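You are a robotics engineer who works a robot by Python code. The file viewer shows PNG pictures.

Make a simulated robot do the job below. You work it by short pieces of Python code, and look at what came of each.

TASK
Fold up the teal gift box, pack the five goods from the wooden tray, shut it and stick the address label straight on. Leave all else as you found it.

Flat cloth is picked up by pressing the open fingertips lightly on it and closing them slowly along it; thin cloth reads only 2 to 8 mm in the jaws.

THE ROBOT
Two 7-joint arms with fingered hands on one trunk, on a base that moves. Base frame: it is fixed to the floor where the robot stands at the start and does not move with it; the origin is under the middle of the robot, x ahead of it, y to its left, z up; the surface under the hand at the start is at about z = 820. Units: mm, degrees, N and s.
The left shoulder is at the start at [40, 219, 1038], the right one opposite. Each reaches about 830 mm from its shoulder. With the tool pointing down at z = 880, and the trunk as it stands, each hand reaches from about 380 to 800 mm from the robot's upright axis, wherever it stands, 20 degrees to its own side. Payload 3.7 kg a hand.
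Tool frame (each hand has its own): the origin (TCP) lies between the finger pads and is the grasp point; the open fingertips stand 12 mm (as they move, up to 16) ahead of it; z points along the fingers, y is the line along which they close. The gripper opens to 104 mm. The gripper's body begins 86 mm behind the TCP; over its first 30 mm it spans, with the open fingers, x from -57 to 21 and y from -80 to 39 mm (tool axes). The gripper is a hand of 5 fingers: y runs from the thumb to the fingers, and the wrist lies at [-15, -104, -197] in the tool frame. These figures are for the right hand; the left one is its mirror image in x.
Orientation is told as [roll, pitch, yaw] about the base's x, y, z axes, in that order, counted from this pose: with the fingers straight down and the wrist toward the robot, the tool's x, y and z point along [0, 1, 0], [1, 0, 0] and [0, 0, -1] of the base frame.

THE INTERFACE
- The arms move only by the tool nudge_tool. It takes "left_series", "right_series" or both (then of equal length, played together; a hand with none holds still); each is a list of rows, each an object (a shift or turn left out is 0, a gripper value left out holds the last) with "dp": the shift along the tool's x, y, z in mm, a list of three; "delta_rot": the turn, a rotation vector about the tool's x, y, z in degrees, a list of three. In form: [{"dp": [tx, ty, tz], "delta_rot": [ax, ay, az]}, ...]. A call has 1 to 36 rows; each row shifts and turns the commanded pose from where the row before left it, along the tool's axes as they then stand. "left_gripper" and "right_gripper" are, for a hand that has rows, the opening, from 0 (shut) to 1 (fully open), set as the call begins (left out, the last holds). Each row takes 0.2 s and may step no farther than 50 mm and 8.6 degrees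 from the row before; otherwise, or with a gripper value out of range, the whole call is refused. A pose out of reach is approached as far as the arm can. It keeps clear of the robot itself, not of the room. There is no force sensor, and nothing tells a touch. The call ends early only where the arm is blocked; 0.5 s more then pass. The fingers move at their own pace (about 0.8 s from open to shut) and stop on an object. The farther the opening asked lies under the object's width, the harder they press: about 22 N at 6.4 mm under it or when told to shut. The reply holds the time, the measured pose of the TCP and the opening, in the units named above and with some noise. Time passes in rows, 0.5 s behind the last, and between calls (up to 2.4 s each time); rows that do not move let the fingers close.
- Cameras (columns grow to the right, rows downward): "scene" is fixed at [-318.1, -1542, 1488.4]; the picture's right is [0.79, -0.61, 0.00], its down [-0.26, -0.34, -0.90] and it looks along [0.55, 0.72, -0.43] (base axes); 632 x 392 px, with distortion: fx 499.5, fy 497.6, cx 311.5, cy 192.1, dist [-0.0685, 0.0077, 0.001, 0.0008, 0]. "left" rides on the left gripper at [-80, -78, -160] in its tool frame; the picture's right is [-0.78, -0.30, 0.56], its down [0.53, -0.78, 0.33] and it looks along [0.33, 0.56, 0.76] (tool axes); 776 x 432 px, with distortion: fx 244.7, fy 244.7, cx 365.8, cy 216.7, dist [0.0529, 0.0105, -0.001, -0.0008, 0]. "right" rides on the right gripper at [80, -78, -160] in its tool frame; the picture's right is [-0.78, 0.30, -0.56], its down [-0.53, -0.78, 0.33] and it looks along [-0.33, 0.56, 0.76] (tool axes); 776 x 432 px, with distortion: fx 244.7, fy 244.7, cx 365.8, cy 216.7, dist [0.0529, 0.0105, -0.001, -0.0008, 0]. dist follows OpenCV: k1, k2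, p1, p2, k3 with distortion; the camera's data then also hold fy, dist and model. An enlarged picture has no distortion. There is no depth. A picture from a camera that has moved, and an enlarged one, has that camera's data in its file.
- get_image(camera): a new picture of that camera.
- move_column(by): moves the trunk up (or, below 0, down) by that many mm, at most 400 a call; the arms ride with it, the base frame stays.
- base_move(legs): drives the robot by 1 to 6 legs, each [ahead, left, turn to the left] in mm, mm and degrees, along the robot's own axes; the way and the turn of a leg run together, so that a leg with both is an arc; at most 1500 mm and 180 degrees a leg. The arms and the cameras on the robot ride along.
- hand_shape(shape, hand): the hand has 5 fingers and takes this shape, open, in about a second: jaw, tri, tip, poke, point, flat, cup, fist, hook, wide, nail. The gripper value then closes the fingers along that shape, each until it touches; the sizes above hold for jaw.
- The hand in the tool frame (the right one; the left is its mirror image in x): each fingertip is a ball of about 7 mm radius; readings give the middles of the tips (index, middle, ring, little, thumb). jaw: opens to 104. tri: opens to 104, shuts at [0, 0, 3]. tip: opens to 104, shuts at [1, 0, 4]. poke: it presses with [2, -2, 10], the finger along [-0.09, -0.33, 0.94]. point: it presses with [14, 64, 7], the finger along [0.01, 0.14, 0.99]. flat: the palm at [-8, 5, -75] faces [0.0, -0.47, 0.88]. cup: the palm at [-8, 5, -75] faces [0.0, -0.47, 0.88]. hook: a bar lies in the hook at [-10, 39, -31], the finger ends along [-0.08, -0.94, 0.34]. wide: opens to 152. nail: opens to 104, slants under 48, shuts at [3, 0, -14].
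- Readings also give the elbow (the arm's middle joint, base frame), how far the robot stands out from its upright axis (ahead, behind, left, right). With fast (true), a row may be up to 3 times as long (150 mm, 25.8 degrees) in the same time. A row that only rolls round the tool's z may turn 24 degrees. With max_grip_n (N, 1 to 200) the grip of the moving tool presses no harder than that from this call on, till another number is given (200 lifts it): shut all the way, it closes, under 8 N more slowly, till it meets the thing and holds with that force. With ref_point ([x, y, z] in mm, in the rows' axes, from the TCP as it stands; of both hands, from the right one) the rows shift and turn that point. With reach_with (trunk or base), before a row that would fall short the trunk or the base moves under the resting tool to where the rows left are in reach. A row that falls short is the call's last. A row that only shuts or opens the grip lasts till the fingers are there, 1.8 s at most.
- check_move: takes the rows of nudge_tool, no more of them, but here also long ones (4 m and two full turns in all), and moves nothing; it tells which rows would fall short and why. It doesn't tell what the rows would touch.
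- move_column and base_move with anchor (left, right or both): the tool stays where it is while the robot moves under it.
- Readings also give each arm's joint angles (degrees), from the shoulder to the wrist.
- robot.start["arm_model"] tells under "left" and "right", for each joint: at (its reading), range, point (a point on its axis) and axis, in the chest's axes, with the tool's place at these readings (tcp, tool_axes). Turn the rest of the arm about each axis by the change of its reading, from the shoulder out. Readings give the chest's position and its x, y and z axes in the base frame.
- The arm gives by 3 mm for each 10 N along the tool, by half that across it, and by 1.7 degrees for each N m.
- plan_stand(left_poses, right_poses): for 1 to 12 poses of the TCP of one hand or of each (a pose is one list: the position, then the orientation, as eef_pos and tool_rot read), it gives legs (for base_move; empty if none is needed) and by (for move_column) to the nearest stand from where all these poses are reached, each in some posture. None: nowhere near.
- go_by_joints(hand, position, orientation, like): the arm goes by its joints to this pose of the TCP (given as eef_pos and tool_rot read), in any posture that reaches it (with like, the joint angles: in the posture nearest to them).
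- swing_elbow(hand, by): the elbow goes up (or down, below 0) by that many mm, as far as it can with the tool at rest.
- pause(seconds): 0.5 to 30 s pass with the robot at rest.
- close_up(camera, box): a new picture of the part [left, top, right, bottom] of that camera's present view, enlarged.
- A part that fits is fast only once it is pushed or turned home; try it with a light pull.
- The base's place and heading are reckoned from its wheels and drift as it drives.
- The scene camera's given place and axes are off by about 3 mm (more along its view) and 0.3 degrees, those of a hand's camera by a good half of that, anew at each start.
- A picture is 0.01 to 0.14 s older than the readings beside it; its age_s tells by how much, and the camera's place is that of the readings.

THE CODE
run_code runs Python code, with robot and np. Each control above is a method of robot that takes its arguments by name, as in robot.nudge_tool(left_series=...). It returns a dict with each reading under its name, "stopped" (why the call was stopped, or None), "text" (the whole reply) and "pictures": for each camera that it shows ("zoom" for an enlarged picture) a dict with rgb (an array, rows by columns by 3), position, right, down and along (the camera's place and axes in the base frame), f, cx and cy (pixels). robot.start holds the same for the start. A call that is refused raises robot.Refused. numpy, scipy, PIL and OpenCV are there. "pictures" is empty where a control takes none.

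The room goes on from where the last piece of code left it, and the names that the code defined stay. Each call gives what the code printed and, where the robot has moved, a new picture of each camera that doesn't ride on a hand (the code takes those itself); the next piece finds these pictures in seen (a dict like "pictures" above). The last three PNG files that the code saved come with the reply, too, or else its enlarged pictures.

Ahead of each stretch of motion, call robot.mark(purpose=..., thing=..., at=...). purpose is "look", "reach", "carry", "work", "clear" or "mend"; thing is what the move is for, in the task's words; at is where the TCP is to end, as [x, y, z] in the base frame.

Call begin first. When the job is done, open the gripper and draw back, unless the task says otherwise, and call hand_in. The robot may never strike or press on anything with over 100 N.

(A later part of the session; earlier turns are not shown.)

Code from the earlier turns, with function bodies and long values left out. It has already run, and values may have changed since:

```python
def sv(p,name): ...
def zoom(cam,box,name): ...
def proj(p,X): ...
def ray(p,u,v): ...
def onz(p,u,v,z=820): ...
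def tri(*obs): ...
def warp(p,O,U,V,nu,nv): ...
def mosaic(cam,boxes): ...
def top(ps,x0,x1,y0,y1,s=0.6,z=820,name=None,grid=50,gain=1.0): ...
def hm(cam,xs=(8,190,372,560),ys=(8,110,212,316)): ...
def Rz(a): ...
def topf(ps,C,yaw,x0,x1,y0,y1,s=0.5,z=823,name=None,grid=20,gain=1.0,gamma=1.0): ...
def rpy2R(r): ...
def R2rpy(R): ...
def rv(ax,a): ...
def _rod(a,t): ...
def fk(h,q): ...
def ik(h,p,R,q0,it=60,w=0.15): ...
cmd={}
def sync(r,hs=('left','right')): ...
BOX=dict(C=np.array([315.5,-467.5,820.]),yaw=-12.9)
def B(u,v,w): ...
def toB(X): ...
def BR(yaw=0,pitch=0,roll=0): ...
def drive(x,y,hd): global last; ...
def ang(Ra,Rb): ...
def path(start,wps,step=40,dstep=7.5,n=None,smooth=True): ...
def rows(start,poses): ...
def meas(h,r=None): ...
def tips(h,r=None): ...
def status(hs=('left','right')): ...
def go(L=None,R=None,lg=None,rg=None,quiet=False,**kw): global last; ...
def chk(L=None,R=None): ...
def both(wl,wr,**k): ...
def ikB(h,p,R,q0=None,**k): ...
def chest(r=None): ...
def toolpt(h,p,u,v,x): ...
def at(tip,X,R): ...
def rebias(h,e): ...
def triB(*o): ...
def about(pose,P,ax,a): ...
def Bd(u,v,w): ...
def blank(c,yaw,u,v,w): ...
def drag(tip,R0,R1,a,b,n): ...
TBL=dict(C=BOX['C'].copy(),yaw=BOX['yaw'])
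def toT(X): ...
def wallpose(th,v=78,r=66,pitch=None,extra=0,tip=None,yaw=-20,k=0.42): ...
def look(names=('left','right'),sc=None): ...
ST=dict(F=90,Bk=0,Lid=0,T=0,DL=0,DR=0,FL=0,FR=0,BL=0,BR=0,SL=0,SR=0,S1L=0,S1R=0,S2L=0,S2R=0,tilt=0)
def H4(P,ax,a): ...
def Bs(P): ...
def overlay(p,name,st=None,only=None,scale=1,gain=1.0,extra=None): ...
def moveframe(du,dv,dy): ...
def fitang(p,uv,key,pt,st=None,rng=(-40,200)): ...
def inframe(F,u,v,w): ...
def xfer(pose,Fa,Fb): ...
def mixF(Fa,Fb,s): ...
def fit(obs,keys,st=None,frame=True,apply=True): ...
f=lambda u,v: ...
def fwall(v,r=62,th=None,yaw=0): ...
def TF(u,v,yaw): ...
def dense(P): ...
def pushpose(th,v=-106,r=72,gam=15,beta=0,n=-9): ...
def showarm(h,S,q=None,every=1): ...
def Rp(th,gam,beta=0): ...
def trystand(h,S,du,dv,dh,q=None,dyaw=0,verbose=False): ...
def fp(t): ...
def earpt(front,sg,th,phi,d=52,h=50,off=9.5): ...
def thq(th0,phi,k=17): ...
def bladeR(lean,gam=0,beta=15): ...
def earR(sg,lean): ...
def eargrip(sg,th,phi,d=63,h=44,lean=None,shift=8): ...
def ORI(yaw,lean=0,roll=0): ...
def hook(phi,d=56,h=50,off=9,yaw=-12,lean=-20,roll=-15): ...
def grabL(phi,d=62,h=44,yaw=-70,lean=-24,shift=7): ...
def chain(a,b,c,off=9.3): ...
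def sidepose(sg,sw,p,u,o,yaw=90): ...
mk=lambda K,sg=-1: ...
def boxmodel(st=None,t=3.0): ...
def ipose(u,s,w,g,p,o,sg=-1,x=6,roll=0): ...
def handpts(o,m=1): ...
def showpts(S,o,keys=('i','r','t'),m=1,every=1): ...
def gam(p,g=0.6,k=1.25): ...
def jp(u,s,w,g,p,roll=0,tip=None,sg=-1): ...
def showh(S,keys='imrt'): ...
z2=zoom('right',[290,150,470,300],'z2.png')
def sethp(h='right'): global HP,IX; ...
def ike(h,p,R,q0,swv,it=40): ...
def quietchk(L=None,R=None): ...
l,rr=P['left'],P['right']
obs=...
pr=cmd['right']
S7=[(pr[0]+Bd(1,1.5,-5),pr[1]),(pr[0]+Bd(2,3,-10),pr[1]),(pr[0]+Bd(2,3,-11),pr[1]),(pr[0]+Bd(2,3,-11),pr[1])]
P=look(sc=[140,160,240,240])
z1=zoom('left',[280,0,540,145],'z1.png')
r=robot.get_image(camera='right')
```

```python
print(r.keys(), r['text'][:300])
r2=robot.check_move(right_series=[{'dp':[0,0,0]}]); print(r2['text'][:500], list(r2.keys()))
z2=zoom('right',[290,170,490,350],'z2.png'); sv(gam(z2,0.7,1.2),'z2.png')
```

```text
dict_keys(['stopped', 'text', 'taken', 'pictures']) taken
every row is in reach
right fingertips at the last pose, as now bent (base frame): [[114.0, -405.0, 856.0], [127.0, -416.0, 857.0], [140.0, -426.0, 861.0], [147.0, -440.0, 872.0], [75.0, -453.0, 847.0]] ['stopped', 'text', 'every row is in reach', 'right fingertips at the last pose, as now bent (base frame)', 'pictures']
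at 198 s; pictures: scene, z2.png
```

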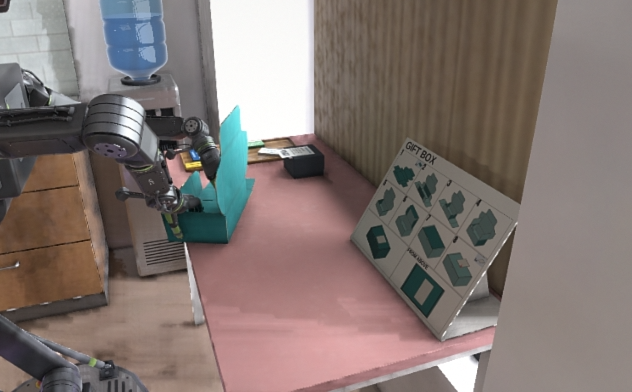

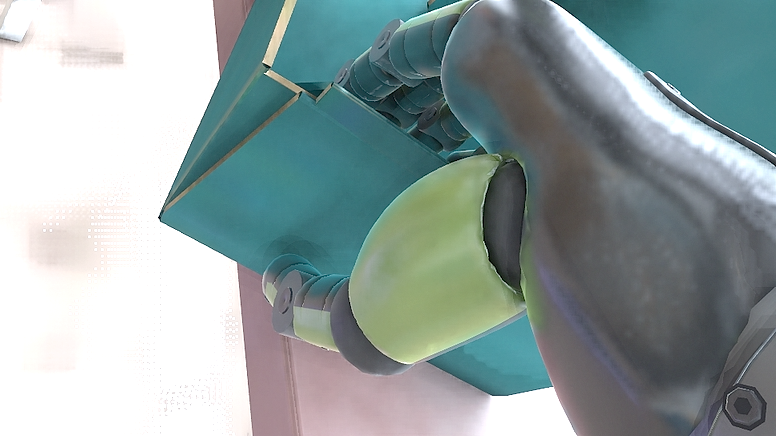

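```python
last=robot.pause(seconds=0.5); status(); print(tips('right'))
z2=zoom('right',[280,160,400,280],'z2.png'); z1=zoom('left',[280,0,540,145],'z1.png'); z3=zoom('scene',[150,190,240,250],'z3.png')
ST.update(SR=88,S1R=70,S2R=70,F=82)
overlay(gam(z2,0.7,1.2),'z2.png',scale=1.5,only=['SR','S1R','S2R','F','FR']); overlay(gam(z1),'z1.png',scale=1.5,only=['S2R','Bk','base'])
```

```text
left B [26.6 81.4 38.5] err [ 0.4 -2.5 10. ] rpy [ 23.2  -8.3 -68.4] aerr 0.7 w 0.0 q [ 47.  34. -51.  76.  91. -55. -82.]
   index [22.2 81.3 32.9] mid [35.1 88.7 41.2] thumb [22.7 96.  35. ] | tool [-5.9, -2.4, 3.3] [1.1, -15.4, 1.9]
right B [ -36.6 -118.    33.6] err [2.1 1.5 0.7] rpy [ -0.4 -10.3  90.2] aerr 0.6 w 53.0 q [ 100.   28. -141.  109.  161.   11.  -68.]
   index [-42.5 -77.4  36.9] mid [-25.5 -77.1  36.4] thumb [ -37.5 -138.6   27.7] | tool [5.8, 40.6, 4.0] [1.0, -21.3, 2.1]
[[ -42.5  -77.4   36.9]
 [ -25.5  -77.1   36.4]
 [  -8.8  -75.    41. ]
 [   5.7  -80.3   53.6]
 [ -37.5 -138.6   27.7]]
at 202 s; pictures: scene, z3.png, z2.png, z1.png
```

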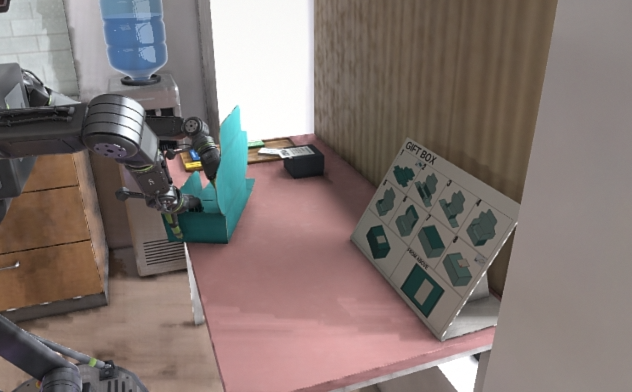

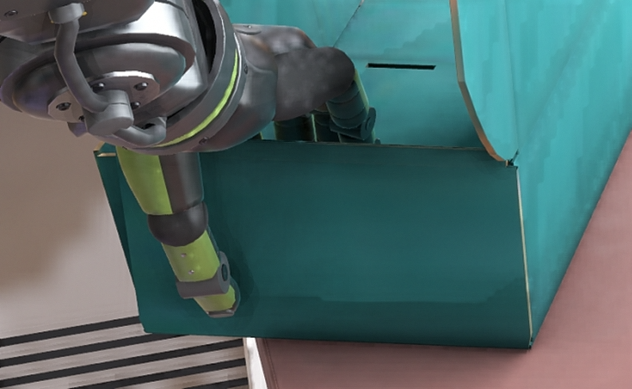

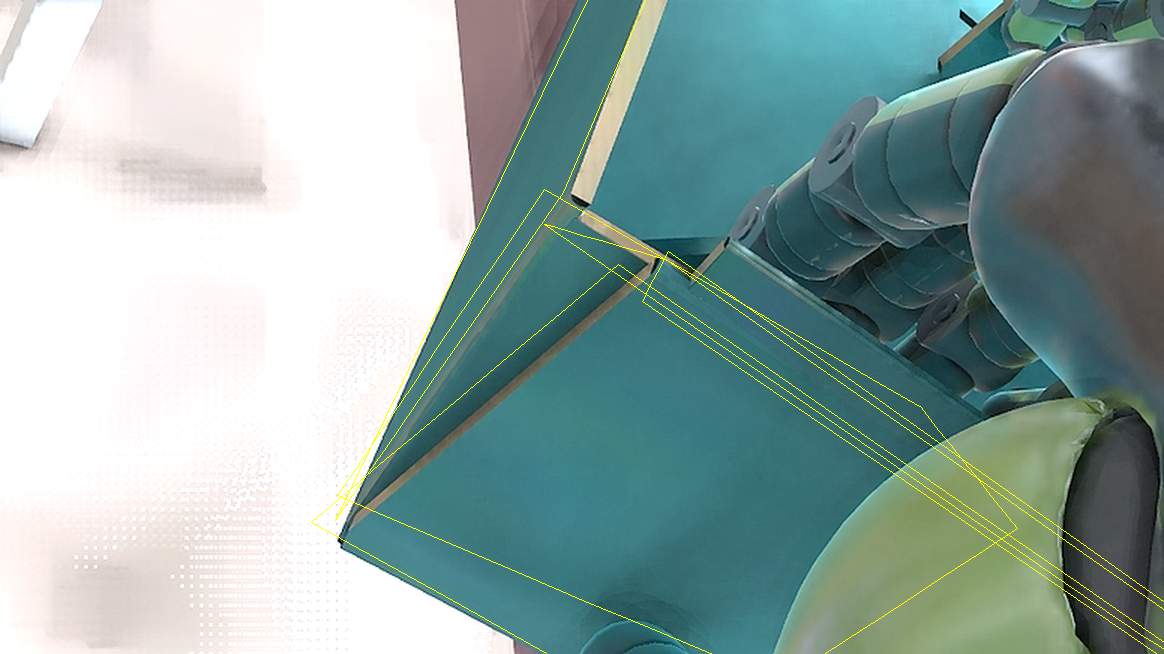

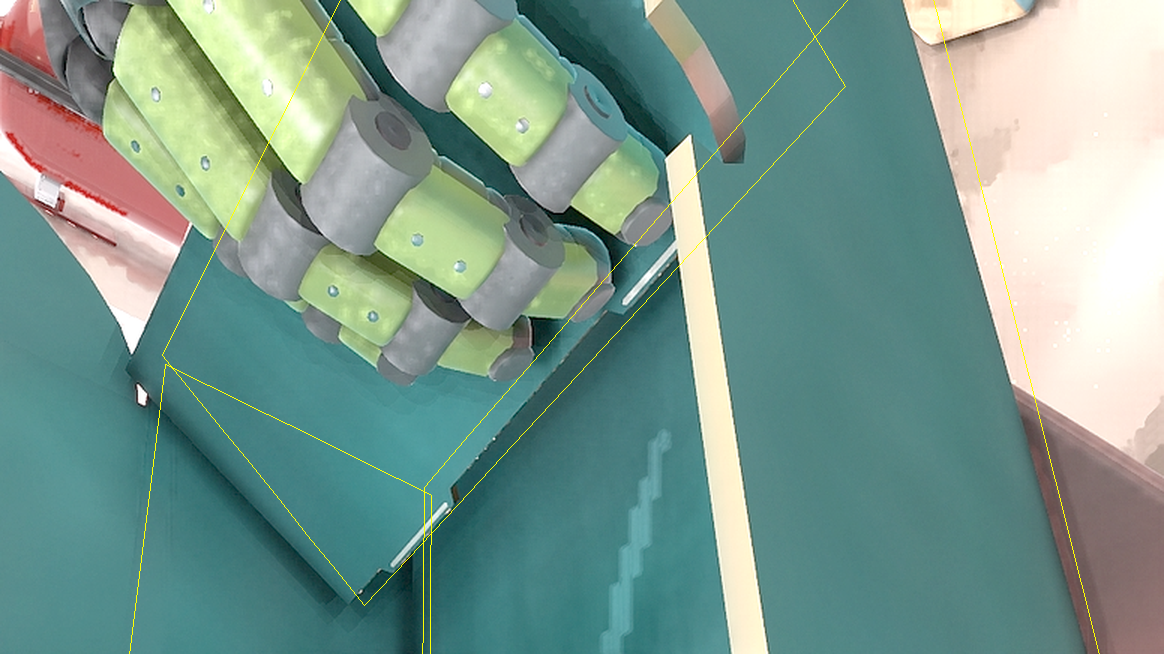

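```python
z2b=zoom('right',[322,192,372,228],'z2.png'); sv(gam(z2b,0.6,1.2),'z2.png')
def onplane(p,uv,axis,val):
    o,d=ray(p,*uv); o=toB(o); d=d@Rz(BOX['yaw']); return o+d*(val-o[axis])/d[axis]
print('cam',toB(z2['position']))
print('bottom corner',onplane(z2,f(341,545),2,0.0))
b=onplane(z2,f(341,545),2,0.0)
for n,uv,u in (('outer top',(656,262),0),('strip bottom',(693,281),4.5),('strip top',(728,243),4.5)):
    print(n,onplane(z2,f(*uv),0,b[0]+u))
for n,uv in (('F top outer',(572,198)),('F top inner',(590,205)),('ear top',(583,215))): print(n,onplane(z2,f(*uv),2,82))
z3=zoom('scene',[205,200,241,224],'z3.png'); sv(gam(z3,0.7,1.2),'z3.png')
z1b=zoom('left',[290,55,350,100],'z1.png'); sv(gam(z1b,0.55,1.3),'z1.png')
```

```text
cam [-116.2 -223.1  176.9]
bottom corner [ -74.8 -124.5    0. ]
outer top [ -74.8 -119.3   78.4]
strip bottom [ -70.3 -119.6   79.5]
strip top [ -70.3 -117.5   85.2]
F top outer [ -87.7 -122.5   82. ]
F top inner [ -85.6 -121.8   82. ]
ear top [ -85.8 -123.7   82. ]
at 205 s; pictures: z2.png, z3.png, z1.png
```

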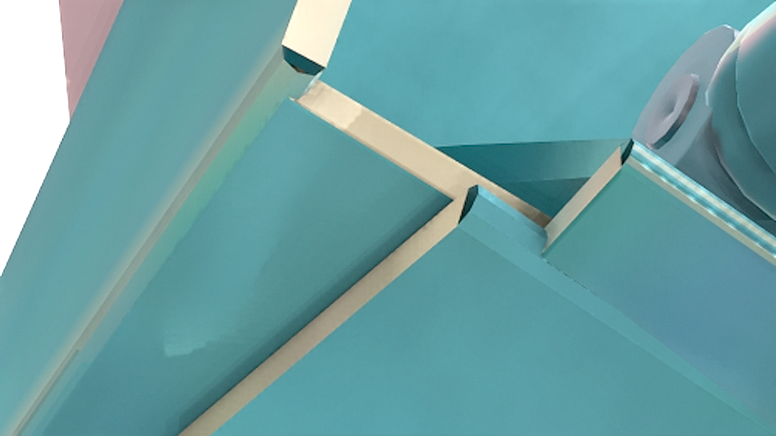

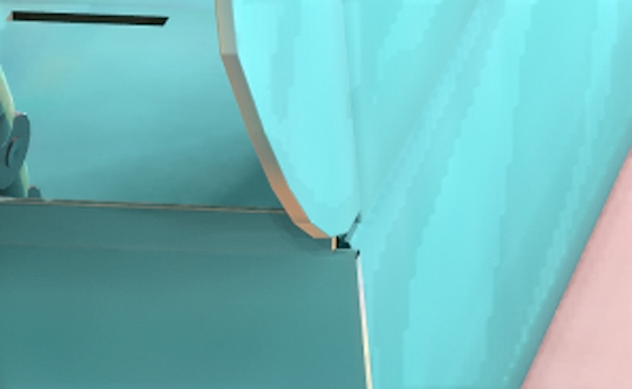

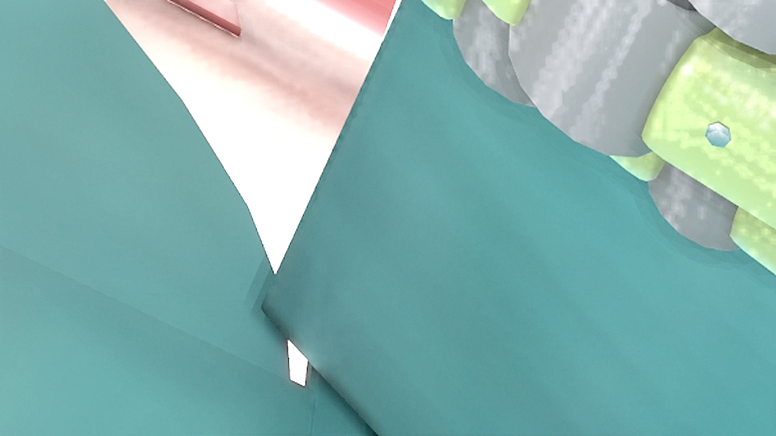

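```python
moveframe(3,2,0)
def lp(u,s,w,yaw,p,o,lean=0): return at(np.array([-6,7+52*o,3.5]),B(u,-s,w),Rz(BOX['yaw'])@rv([0,1,0],-lean)@rpy2R([0,-p,yaw]))
pr=cmd['right']; piv=B(*(tips('right')[0]))
Rl=[about(pr,piv,Bd(0,1,0),-a) for a in np.linspace(0,18,5)[1:]]
print('right',quietchk(None,Rl)); showpts(Rl[-1:],0.6,('i','iP','l','t','palmI','palmL','cam','wr'))
for yaw,p_ in ((-90,35),(-80,35),(-70,35),(-80,25),(-70,25)):
    up=(cmd['left'][0]+Bd(-14,-2,78),cmd['left'][1])
    Lw=path(cmd['left'],[up,lp(22,100,128,yaw,p_,0.4,6),lp(25,124,98,yaw,p_,0.4,6)])
    print(yaw,p_,quietchk(Lw,Rl)); showpts(Lw[-1:],0.4,('i','m','l','t','tM','palmI','palmL','cam','wr'),m=-1)
```

```text
right every row is in reach
0 ('i', [-48, -83, 35]) ('iP', [-59, -84, 71]) ('l', [-7, -85, 68]) ('t', [-37, -160, 25]) ('palmI', [-80, -116, 110]) ('palmL', [-22, -116, 132]) ('cam', [-161, -227, 147]) ('wr', [-80, -258, 207])
-90 35 every row is in reach
0 ('i', [25, -124, 98]) ('m', [42, -125, 99]) ('l', [72, -114, 119]) ('t', [34, -77, 67]) ('tM', [30, -28, 109]) ('palmI', [10, -69, 162]) ('palmL', [72, -67, 171]) ('cam', [-56, 56, 163]) ('wr', [37, 99, 188])
-80 35 every row is in reach
0 ('i', [25, -124, 98]) ('m', [42, -122, 99]) ('l', [70, -106, 119]) ('t', [26, -77, 66]) ('tM', [13, -28, 107]) ('palmI', [1, -71, 161]) ('palmL', [61, -58, 170]) ('cam', [-86, 41, 160]) ('wr', [-2, 99, 184])
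-70 35 every row is in reach
0 ('i', [25, -124, 98]) ('m', [41, -119, 99]) ('l', [66, -98, 118]) ('t', [18, -78, 65]) ('tM', [-3, -32, 105]) ('palmI', [-8, -75, 160]) ('palmL', [49, -52, 169]) ('cam', [-113, 20, 157]) ('wr', [-40, 93, 180])
-80 25 every row is in reach
0 ('i', [25, -124, 98]) ('m', [42, -121, 99]) ('l', [70, -109, 120]) ('t', [24, -72, 74]) ('tM', [12, -32, 124]) ('palmI', [2, -83, 170]) ('palmL', [62, -71, 179]) ('cam', [-87, 26, 190]) ('wr', [-3, 81, 222])
-70 25 every row is in reach
0 ('i', [25, -124, 98]) ('m', [41, -119, 99]) ('l', [67, -101, 120]) ('t', [16, -74, 73]) ('tM', [-4, -35, 122]) ('palmI', [-5, -86, 169]) ('palmL', [52, -64, 178]) ('cam', [-111, 6, 188]) ('wr', [-38, 75, 218])
at 208 s; pictures: scene
```

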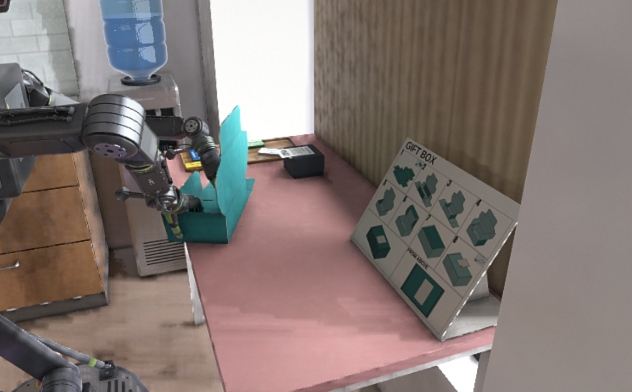

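```python
oL=0.35
Rl=[about(pr,piv,Bd(0,1,0),-a) for a in np.linspace(0,14,5)[1:]]
first=(cmd['left'][0]+Bd(0,0,11),cmd['left'][1])
up=(cmd['left'][0]+Bd(-14,-2,80),cmd['left'][1])
Lw=[first]+path(first,[up,lp(20,40,128,-78,20,oL,12),lp(22,112,122,-83,35,oL,6),lp(22,124,112,-83,35,oL,6)])
showpts(Lw,oL,('i','l','t','palmL','cam'),m=-1)
t=quietchk(Lw,Rl); print(t)
if 'fall short' not in t:
    robot.mark(purpose='reach',thing='top of the right side wall of the gift box',at=[float(x) for x in Lw[-1][0]])
    go(Lw,Rl,lg=oL,max_grip_n=7)
    P=look(sc=[140,160,240,240])
    ST.update(SR=91,S1R=20,S2R=120,F=82,Bk=83,BL=80)
    overlay(gam(P['left'],0.7,1.2),'left.png',scale=1.5); overlay(gam(P['right'],0.7,1.2),'right.png',scale=1.5); print(tips('right'))
```

```text
0 ('i', [29, 56, 38]) ('l', [63, 74, 73]) ('t', [15, 106, 33]) ('palmL', [36, 80, 138]) ('cam', [-137, 120, 144])
1 ('i', [20, 59, 84]) ('l', [54, 76, 119]) ('t', [7, 108, 79]) ('palmL', [28, 82, 184]) ('cam', [-145, 122, 190])
2 ('i', [14, 54, 108]) ('l', [48, 71, 143]) ('t', [1, 103, 103]) ('palmL', [22, 78, 208]) ('cam', [-151, 119, 214])
3 ('i', [12, 35, 116]) ('l', [48, 52, 149]) ('t', [2, 85, 108]) ('palmL', [25, 67, 214]) ('cam', [-144, 123, 222])
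4 ('i', [15, 3, 123]) ('l', [54, 20, 153]) ('t', [10, 53, 111]) ('palmL', [35, 42, 218]) ('cam', [-128, 112, 225])
5 ('i', [19, -31, 127]) ('l', [61, -15, 155]) ('t', [18, 18, 111]) ('palmL', [45, 13, 218]) ('cam', [-111, 98, 223])
6 ('i', [21, -62, 129]) ('l', [64, -46, 154]) ('t', [22, -15, 107]) ('palmL', [52, -11, 214]) ('cam', [-98, 84, 215])
7 ('i', [22, -95, 126]) ('l', [67, -79, 148]) ('t', [25, -50, 100]) ('palmL', [58, -37, 204]) ('cam', [-87, 66, 199])
8 ('i', [22, -124, 112]) ('l', [68, -108, 133]) ('t', [26, -81, 83]) ('palmL', [61, -63, 186]) ('cam', [-80, 44, 176])
every row is in reach
left B [  28.5 -103.5  101.9] err [ 2.1 -2.7  1.1] rpy [  7.4 -35.4 -86.9] aerr 0.4 w 35.7 q [ 52.  13. -47.  58. 114. -78. -90.]
   index [  24.  -127.   111.9] mid [  41.9 -124.2  114.3] thumb [ 27.6 -82.5  83.3] | tool [-6.4, 24.7, 4.5] [-0.1, -27.9, 3.0]
right B [ -38.  -120.8   34.1] err [2.9 0.6 0.2] rpy [-14.2  -9.8  92.5] aerr 0.4 w 43.1 q [ 103.   22. -146.  116.  164.   30.  -75.]
   index [-44.8 -85.7  34.9] mid [-27.5 -86.4  38.7] thumb [ -36.8 -139.6   27.6] | tool [6.4, 35.0, 3.8] [0.4, -19.6, 3.2]
[[ -44.8  -85.7   34.9]
 [ -27.5  -86.4   38.7]
 [ -12.6  -77.9   47.7]
 [  -1.5  -83.2   63.4]
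 [ -36.8 -139.6   27.6]]
at 213 s; pictures: scene, z3.png, left.png, right.png
```

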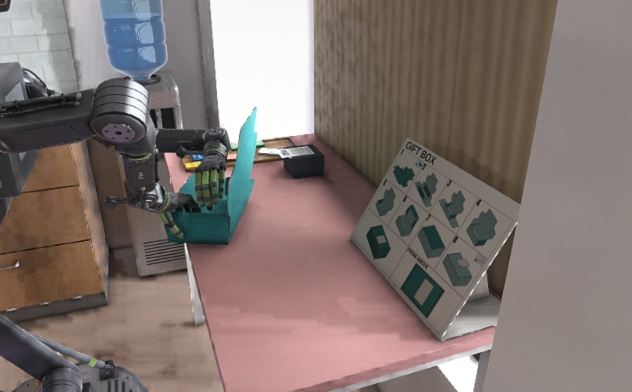

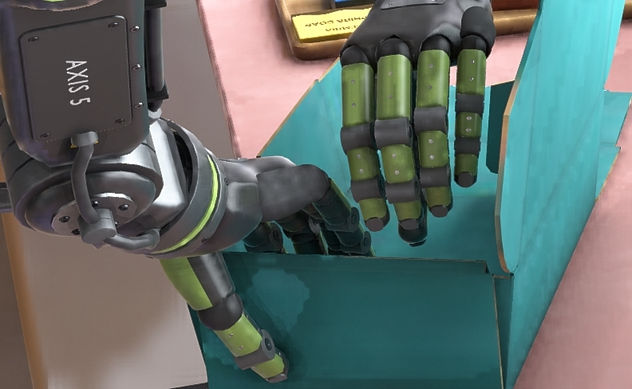

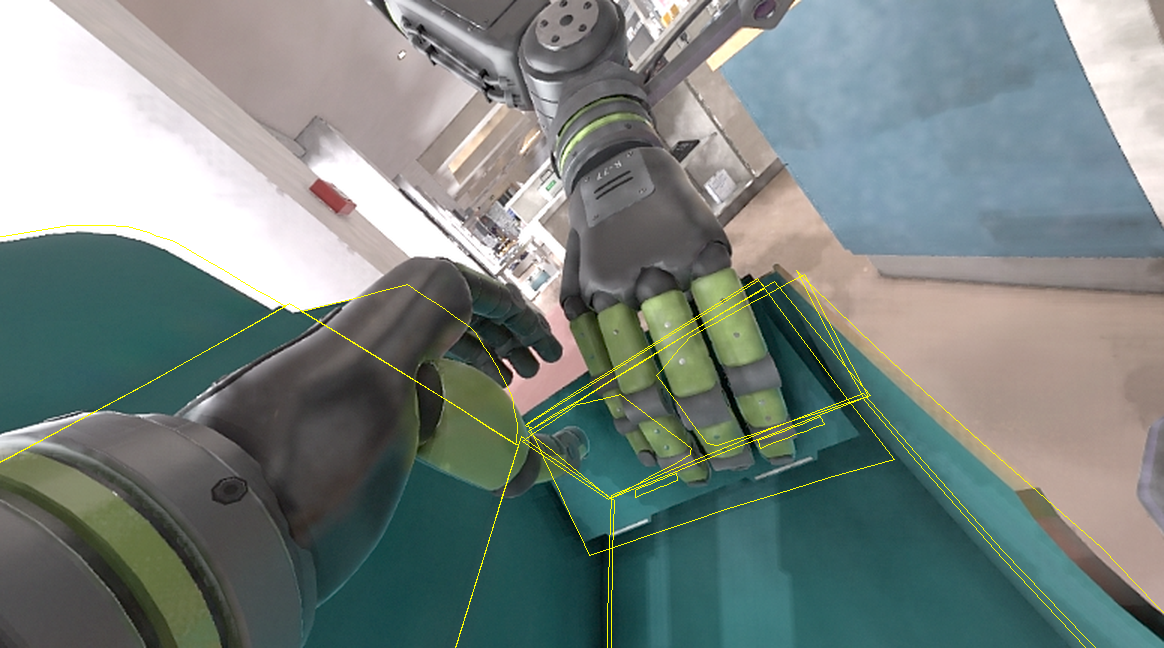

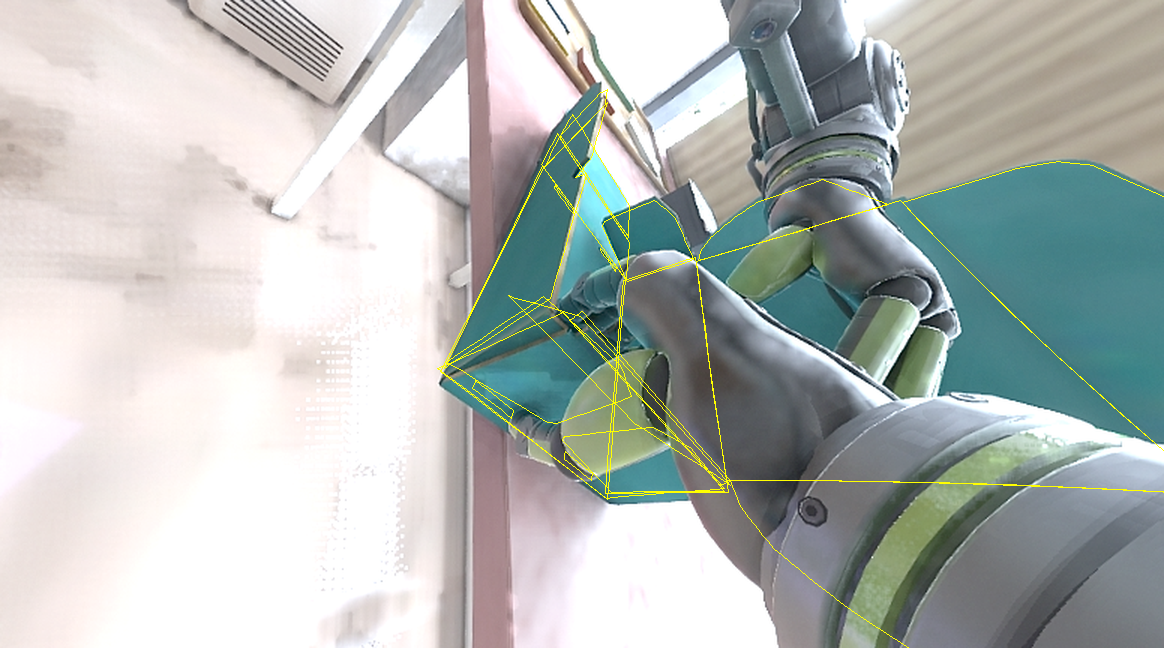

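```python
l,rr=P['left'],P['right']
z1=zoom('left',[330,150,620,400],'z1.png'); z2=zoom('right',[280,170,420,290],'z2.png')
obs=[(l,f(588,542),'S2R',2),(l,f(858,437),'S2R',1),(l,f(776,266),'F',1),(rr,f(439,382),'base',0),(rr,f(610,503),'base',1),(rr,f(552,305),'F',1),(rr,f(601,83),'FL',3),(rr,f(655,197),'BL',3)]
x=fit(obs,['F','S2R','BL'],st=dict(S1R=20,S2R=125))
overlay(gam(z1,0.65,1.2),'z1.png',scale=1.5,only=['SR','S1R','S2R','F','Bk']); overlay(gam(z2,0.7,1.2),'z2.png',scale=1.5,only=['SR','S1R','S2R','F']); status(); print(boxmodel()['S1R'])
```

```text
frame [ 1.6 -2.7  1.9] {'F': np.float64(80.3), 'S2R': np.float64(129.9), 'BL': np.float64(75.0)} res mm [ 3.7  0.3  2.5  1.2  3.2  2.1  3.1  2.2  1.  -0.3 -0.   3.5 -5.4  4.8 -1.4 -0.4]
left B [  23.5 -101.6  101.9] err [ 2.  -2.8  1.1] rpy [  7.4 -35.4 -88.8] aerr 0.4 w 35.7 q [ 52.  13. -47.  58. 114. -78. -90.]
   index [  18.2 -124.9  111.9] mid [  36.3 -122.7  114.3] thumb [ 23.3 -80.6  83.3] | tool [-6.4, 24.7, 4.5] [-0.1, -27.9, 3.0]
right B [ -43.5 -116.7   34.1] err [2.9 0.5 0.2] rpy [-14.2  -9.8  90.6] aerr 0.4 w 43.1 q [ 103.   22. -146.  116.  164.   30.  -75.]
   index [-49.2 -81.4  34.9] mid [-31.9 -82.7  38.7] thumb [ -42.9 -135.5   27.6] | tool [6.4, 35.0, 3.8] [0.4, -19.6, 3.2]
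[[ -76.  -123.2   82. ]
 [ -76.  -120.9   88. ]
 [  76.  -120.9   88. ]
 [  76.  -123.2   82. ]]
at 213 s; pictures: z1.png, z2.png
```

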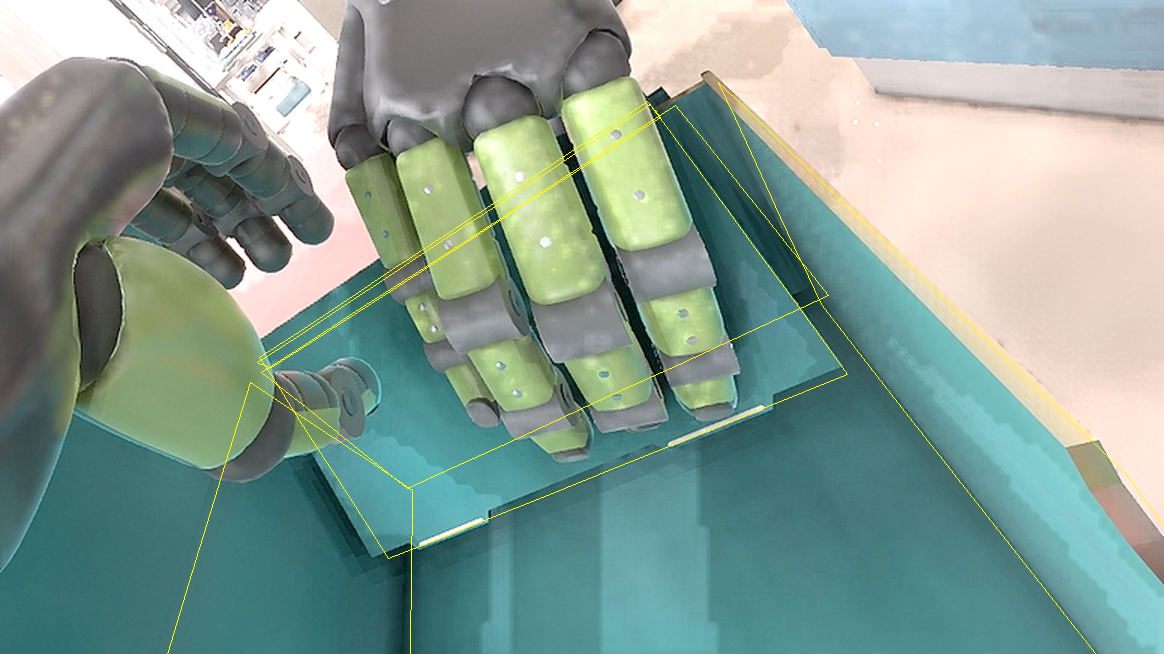

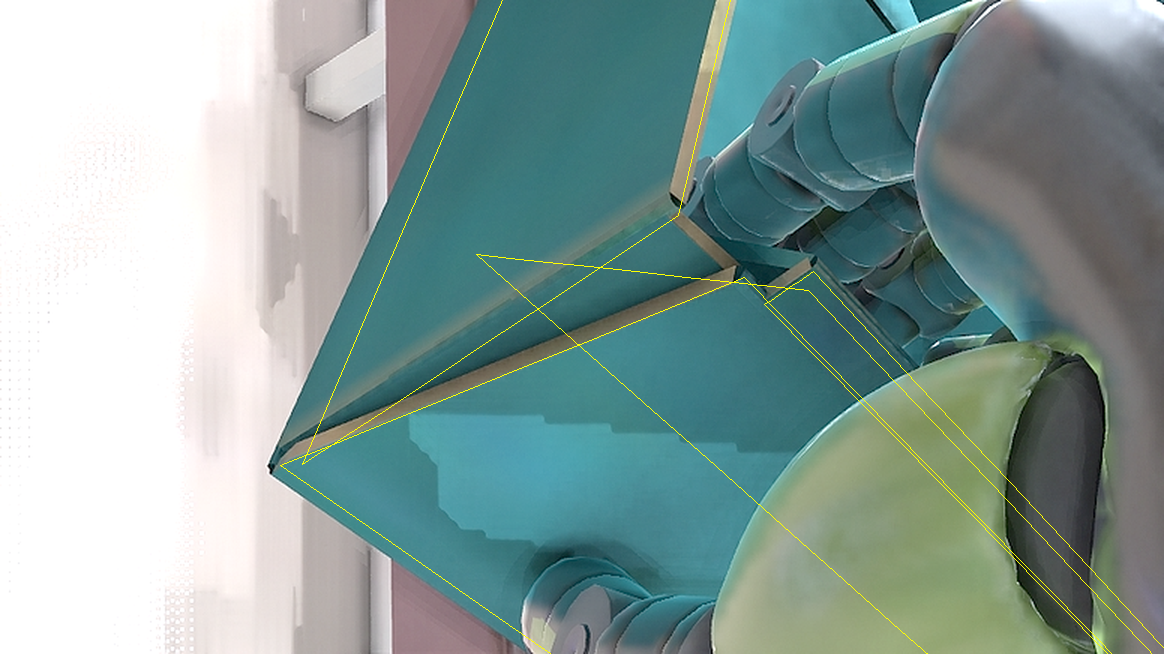

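```python
pl=cmd['left']
Lp=[(pl[0]+Bd(0,0,dz)+Bd(0,dv,0),pl[1]) for dv,dz in ((0.5,-10),(1.5,-16),(3.5,-21),(5,-25))]
robot.mark(purpose='work',thing='top of the right side wall of the gift box',at=[float(x) for x in Lp[-1][0]])
go(Lp,None,max_grip_n=200); status(('right',))
z1=zoom('left',[330,150,620,400],'z1.png'); z2=zoom('right',[280,170,420,290],'z2.png'); z3=zoom('scene',[150,180,250,250],'z3.png')
sv(gam(z1,0.65,1.2),'z1.png'); sv(gam(z2,0.7,1.2),'z2.png'); print(tips('left'),tips('right'))
```

```text
left B [ 24.7 -96.5  81.3] err [ 3.2 -2.6  5.5] rpy [  7.6 -36.2 -89.1] aerr 0.8 w 38.0 q [ 52.  12. -48.  53. 115. -79. -95.]
   index [  20.1 -120.7   92.5] mid [  36.4 -120.    96. ] thumb [ 24.7 -75.7  62.4] | tool [-5.6, 26.1, 4.5] [-0.1, -27.9, 3.0]
right B [ -43.6 -116.6   34. ] err [2.7 0.7 0.1] rpy [-14.3  -9.8  90.6] aerr 0.4 w 43.6 q [ 103.   22. -146.  116.  164.   30.  -75.]
   index [-49.3 -81.3  34.8] mid [-32.  -82.6  38.7] thumb [ -43.7 -134.9   28.9] | tool [6.4, 35.0, 3.8] [0.7, -18.9, 1.8]
[[  20.1 -120.7   92.5]
 [  36.4 -120.    96. ]
 [  52.  -114.7   99.3]
 [  64.2 -108.   111.8]
 [  24.7  -75.7   62.4]] [[ -49.3  -81.3   34.8]
 [ -32.   -82.6   38.7]
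 [ -16.8  -74.5   47.6]
 [  -6.   -80.1   63.4]
 [ -43.7 -134.9   28.9]]
at 214 s; pictures: scene, z3.png, z1.png, z2.png
```

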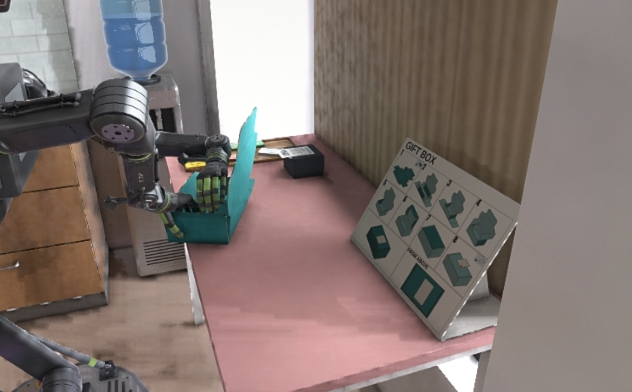

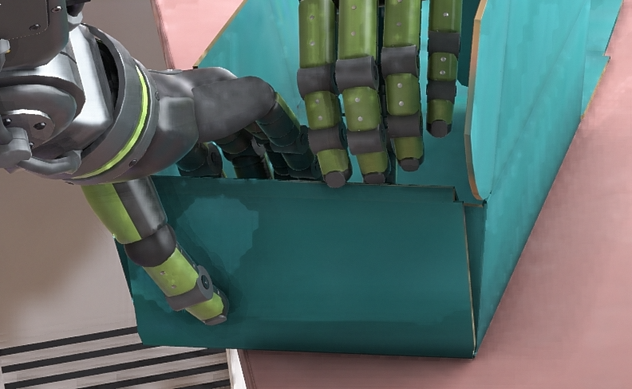

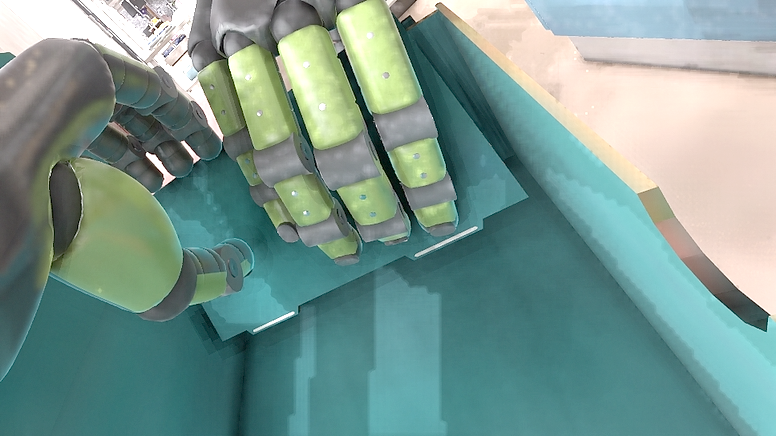

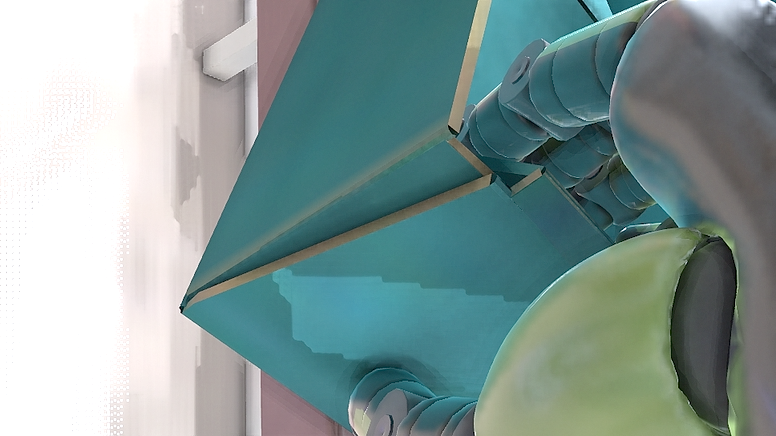

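```python
P=look()
z2=zoom('right',[358,192,408,232],'z2.png'); sv(gam(z2,0.6,1.2),'z2.png')
z1=zoom('left',[450,140,530,200],'z1.png'); sv(gam(z1,0.55,1.3),'z1.png')
z3=zoom('scene',[212,200,244,222],'z3.png'); sv(gam(z3,0.7,1.2),'z3.png')
```

```text
at 214 s; pictures: z2.png, z1.png, z3.png
```

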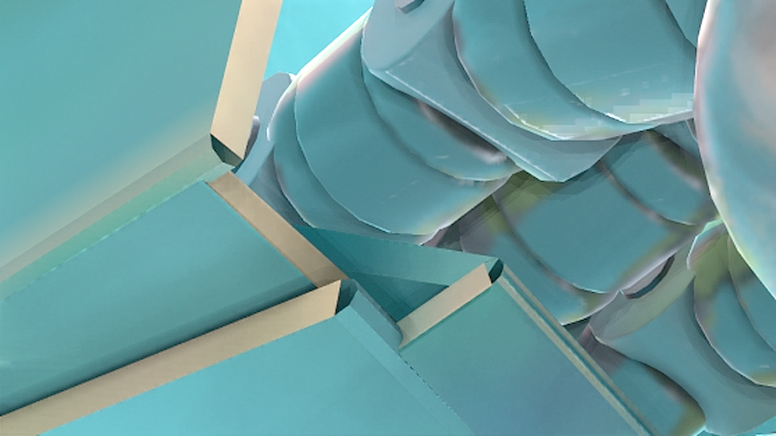

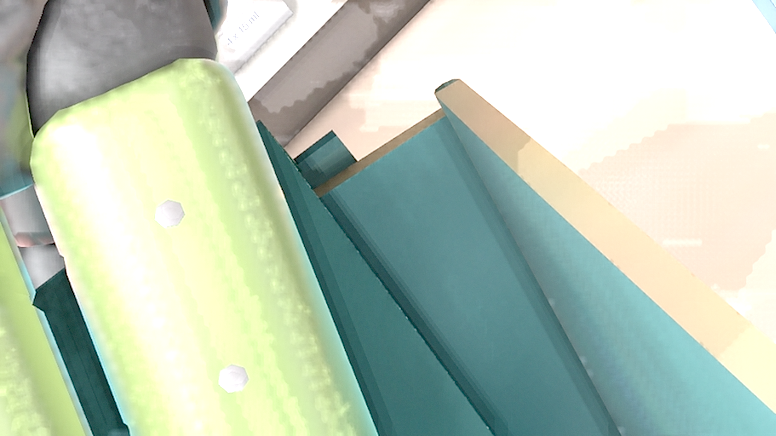

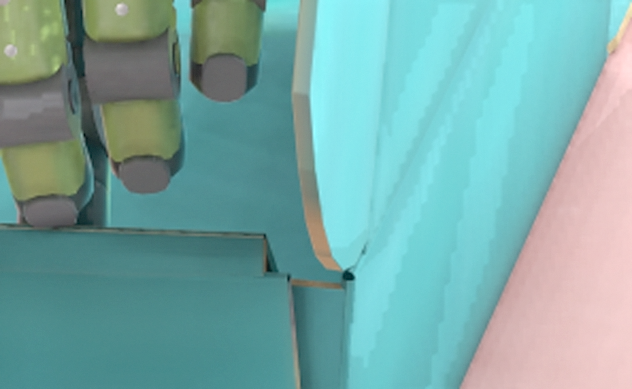

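```python
print('ridge front',triB((z2,497,268),(z1,260,121)))
print('outer top',triB((z2,347,282),(z1,334,132)))
print('F top',triB((z2,222,150),(z1,447,88)))
print('ear top',triB((z2,218,177),(z1,441,112)))
z3=zoom('scene',[192,200,228,222],'z3.png'); sv(gam(z3,0.7,1.2),'z3.png')
z1=zoom('left',[330,170,440,290],'z1.png'); 
overlay(gam(z1,0.55,1.3),'z1.png',scale=1.5,only=['S1R'])
```

```text
ridge front (array([ -77.5, -121.4,   90.8]), [1.5, 1.5])
outer top (array([ -81.9, -123.6,   84.6]), [1.7, 1.7])
F top (array([ -91.2, -121.1,   82.6]), [1.6, 1.6])
ear top (array([ -89.7, -121. ,   81.1]), [1.6, 1.6])
at 214 s; pictures: z3.png, z1.png
```

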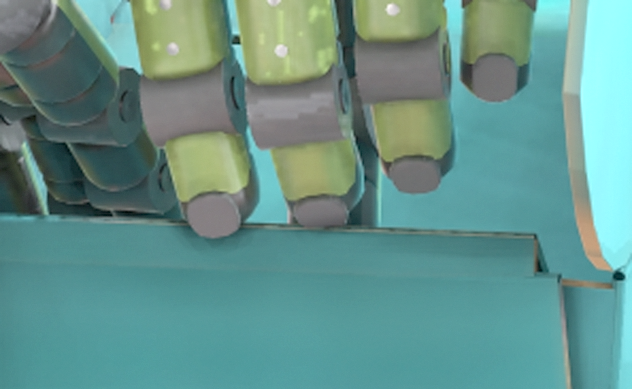

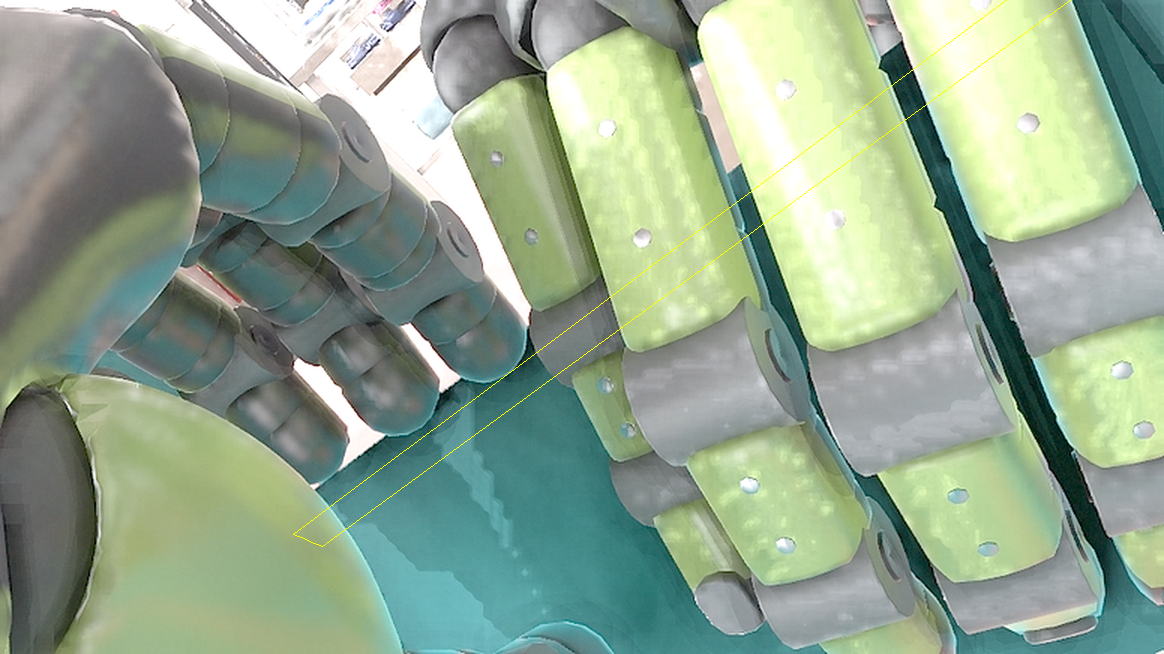

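```python
robot.mark(purpose='work',thing='right side wall of the gift box',at=[float(x) for x in cmd['right'][0]])
go(None,[cmd['right']]*3,rg=0.02,max_grip_n=40); status(('left',))
z1=zoom('left',[330,150,620,400],'z1.png'); z2=zoom('right',[280,170,420,290],'z2.png'); z3=zoom('scene',[150,180,250,250],'z3.png')
sv(gam(z1,0.65,1.2),'z1.png'); sv(gam(z2,0.7,1.2),'z2.png'); print(tips('right'))
```

```text
right B [ -43.7 -116.    31.8] err [ 2.6  1.3 -2.1] rpy [-14.2  -9.7  90.5] aerr 0.5 w 36.0 q [ 103.   22. -146.  116.  164.   30.  -75.]
   index [-49.1 -84.5  32.2] mid [-31.6 -85.6  36.1] thumb [ -42.9 -128.9   28.6] | tool [6.1, 31.2, 3.5] [-0.5, -13.2, 1.1]
left B [ 24.4 -97.   82.3] err [ 2.9 -3.2  6.5] rpy [  7.6 -36.4 -89.2] aerr 0.9 w 36.5 q [ 52.  12. -48.  53. 116. -79. -95.]
   index [  19.  -119.7   94. ] mid [  36.  -118.9   95.5] thumb [ 24.7 -78.1  64.6] | tool [-6.2, 25.1, 3.2] [0.2, -25.7, 3.1]
[[ -49.1  -84.5   32.2]
 [ -31.6  -85.6   36.1]
 [ -17.8  -83.7   43.2]
 [  -5.6  -83.1   59.8]
 [ -42.9 -128.9   28.6]]
at 215 s; pictures: scene, z3.png, z1.png, z2.png
```

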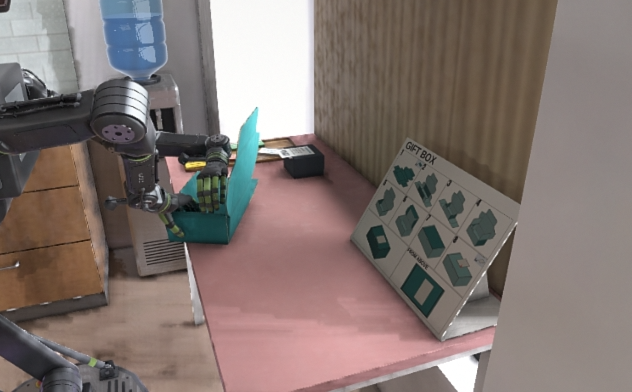

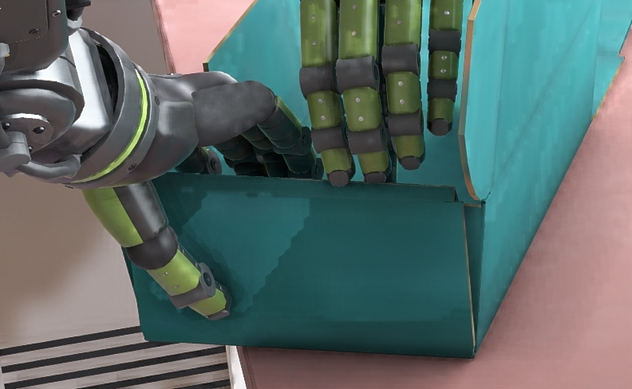

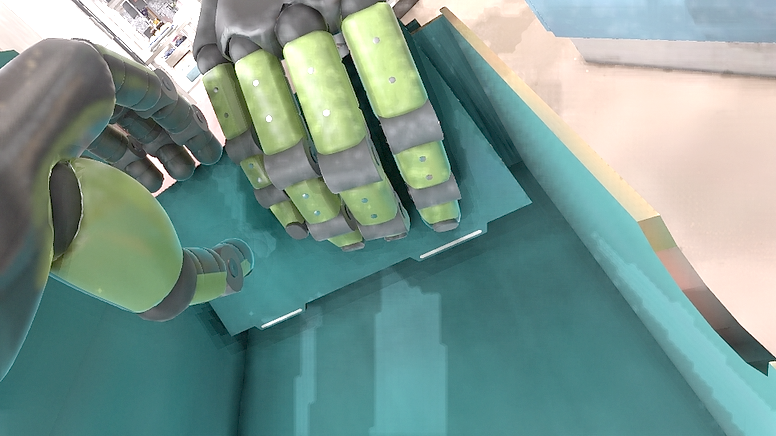

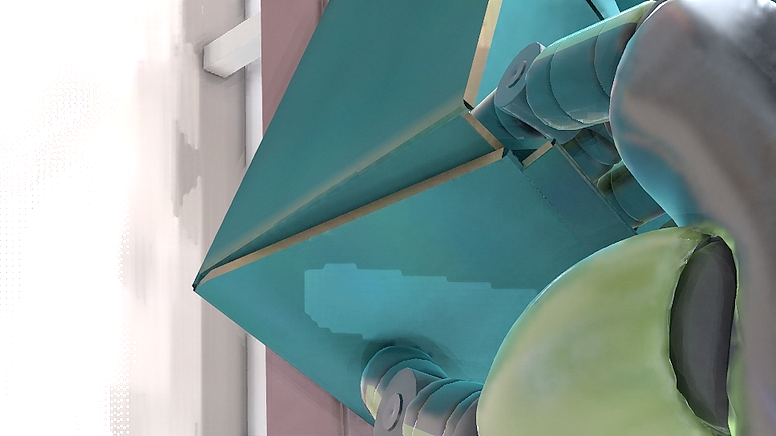

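```python
last=robot.pause(seconds=0.5); status(); print(tips('right'))
P=look()
z1=zoom('left',[330,150,620,400],'z1.png'); z2=zoom('right',[358,180,408,220],'z2.png'); sv(gam(z2,0.6,1.2),'z2.png'); sv(gam(z1,0.65,1.2),'z1.png')
z3=zoom('scene',[192,200,240,232],'z3.png'); sv(gam(z3,0.7,1.2),'z3.png')
```

```text
left B [ 24.4 -96.9  82.3] err [ 2.9 -3.   6.5] rpy [  7.6 -36.4 -89.2] aerr 0.9 w 36.2 q [ 52.  12. -48.  53. 116. -79. -95.]
   index [  19.  -119.5   94. ] mid [  36.2 -118.8   95.8] thumb [ 24.7 -78.   64.6] | tool [-6.2, 25.1, 3.2] [0.2, -25.7, 3.1]
right B [ -43.8 -115.9   31.9] err [ 2.6  1.3 -2. ] rpy [-14.2  -9.7  90.5] aerr 0.5 w 35.3 q [ 103.   22. -146.  116.  164.   30.  -75.]
   index [-49.1 -84.4  32.3] mid [-31.7 -85.5  36.2] thumb [ -42.9 -128.8   28.7] | tool [6.1, 31.2, 3.5] [-0.5, -13.2, 1.1]
[[ -49.1  -84.4   32.3]
 [ -31.7  -85.5   36.2]
 [ -18.1  -89.1   42.8]
 [  -6.6  -84.4   59.4]
 [ -42.9 -128.8   28.7]]
at 216 s; pictures: scene, z2.png, z1.png, z3.png
```

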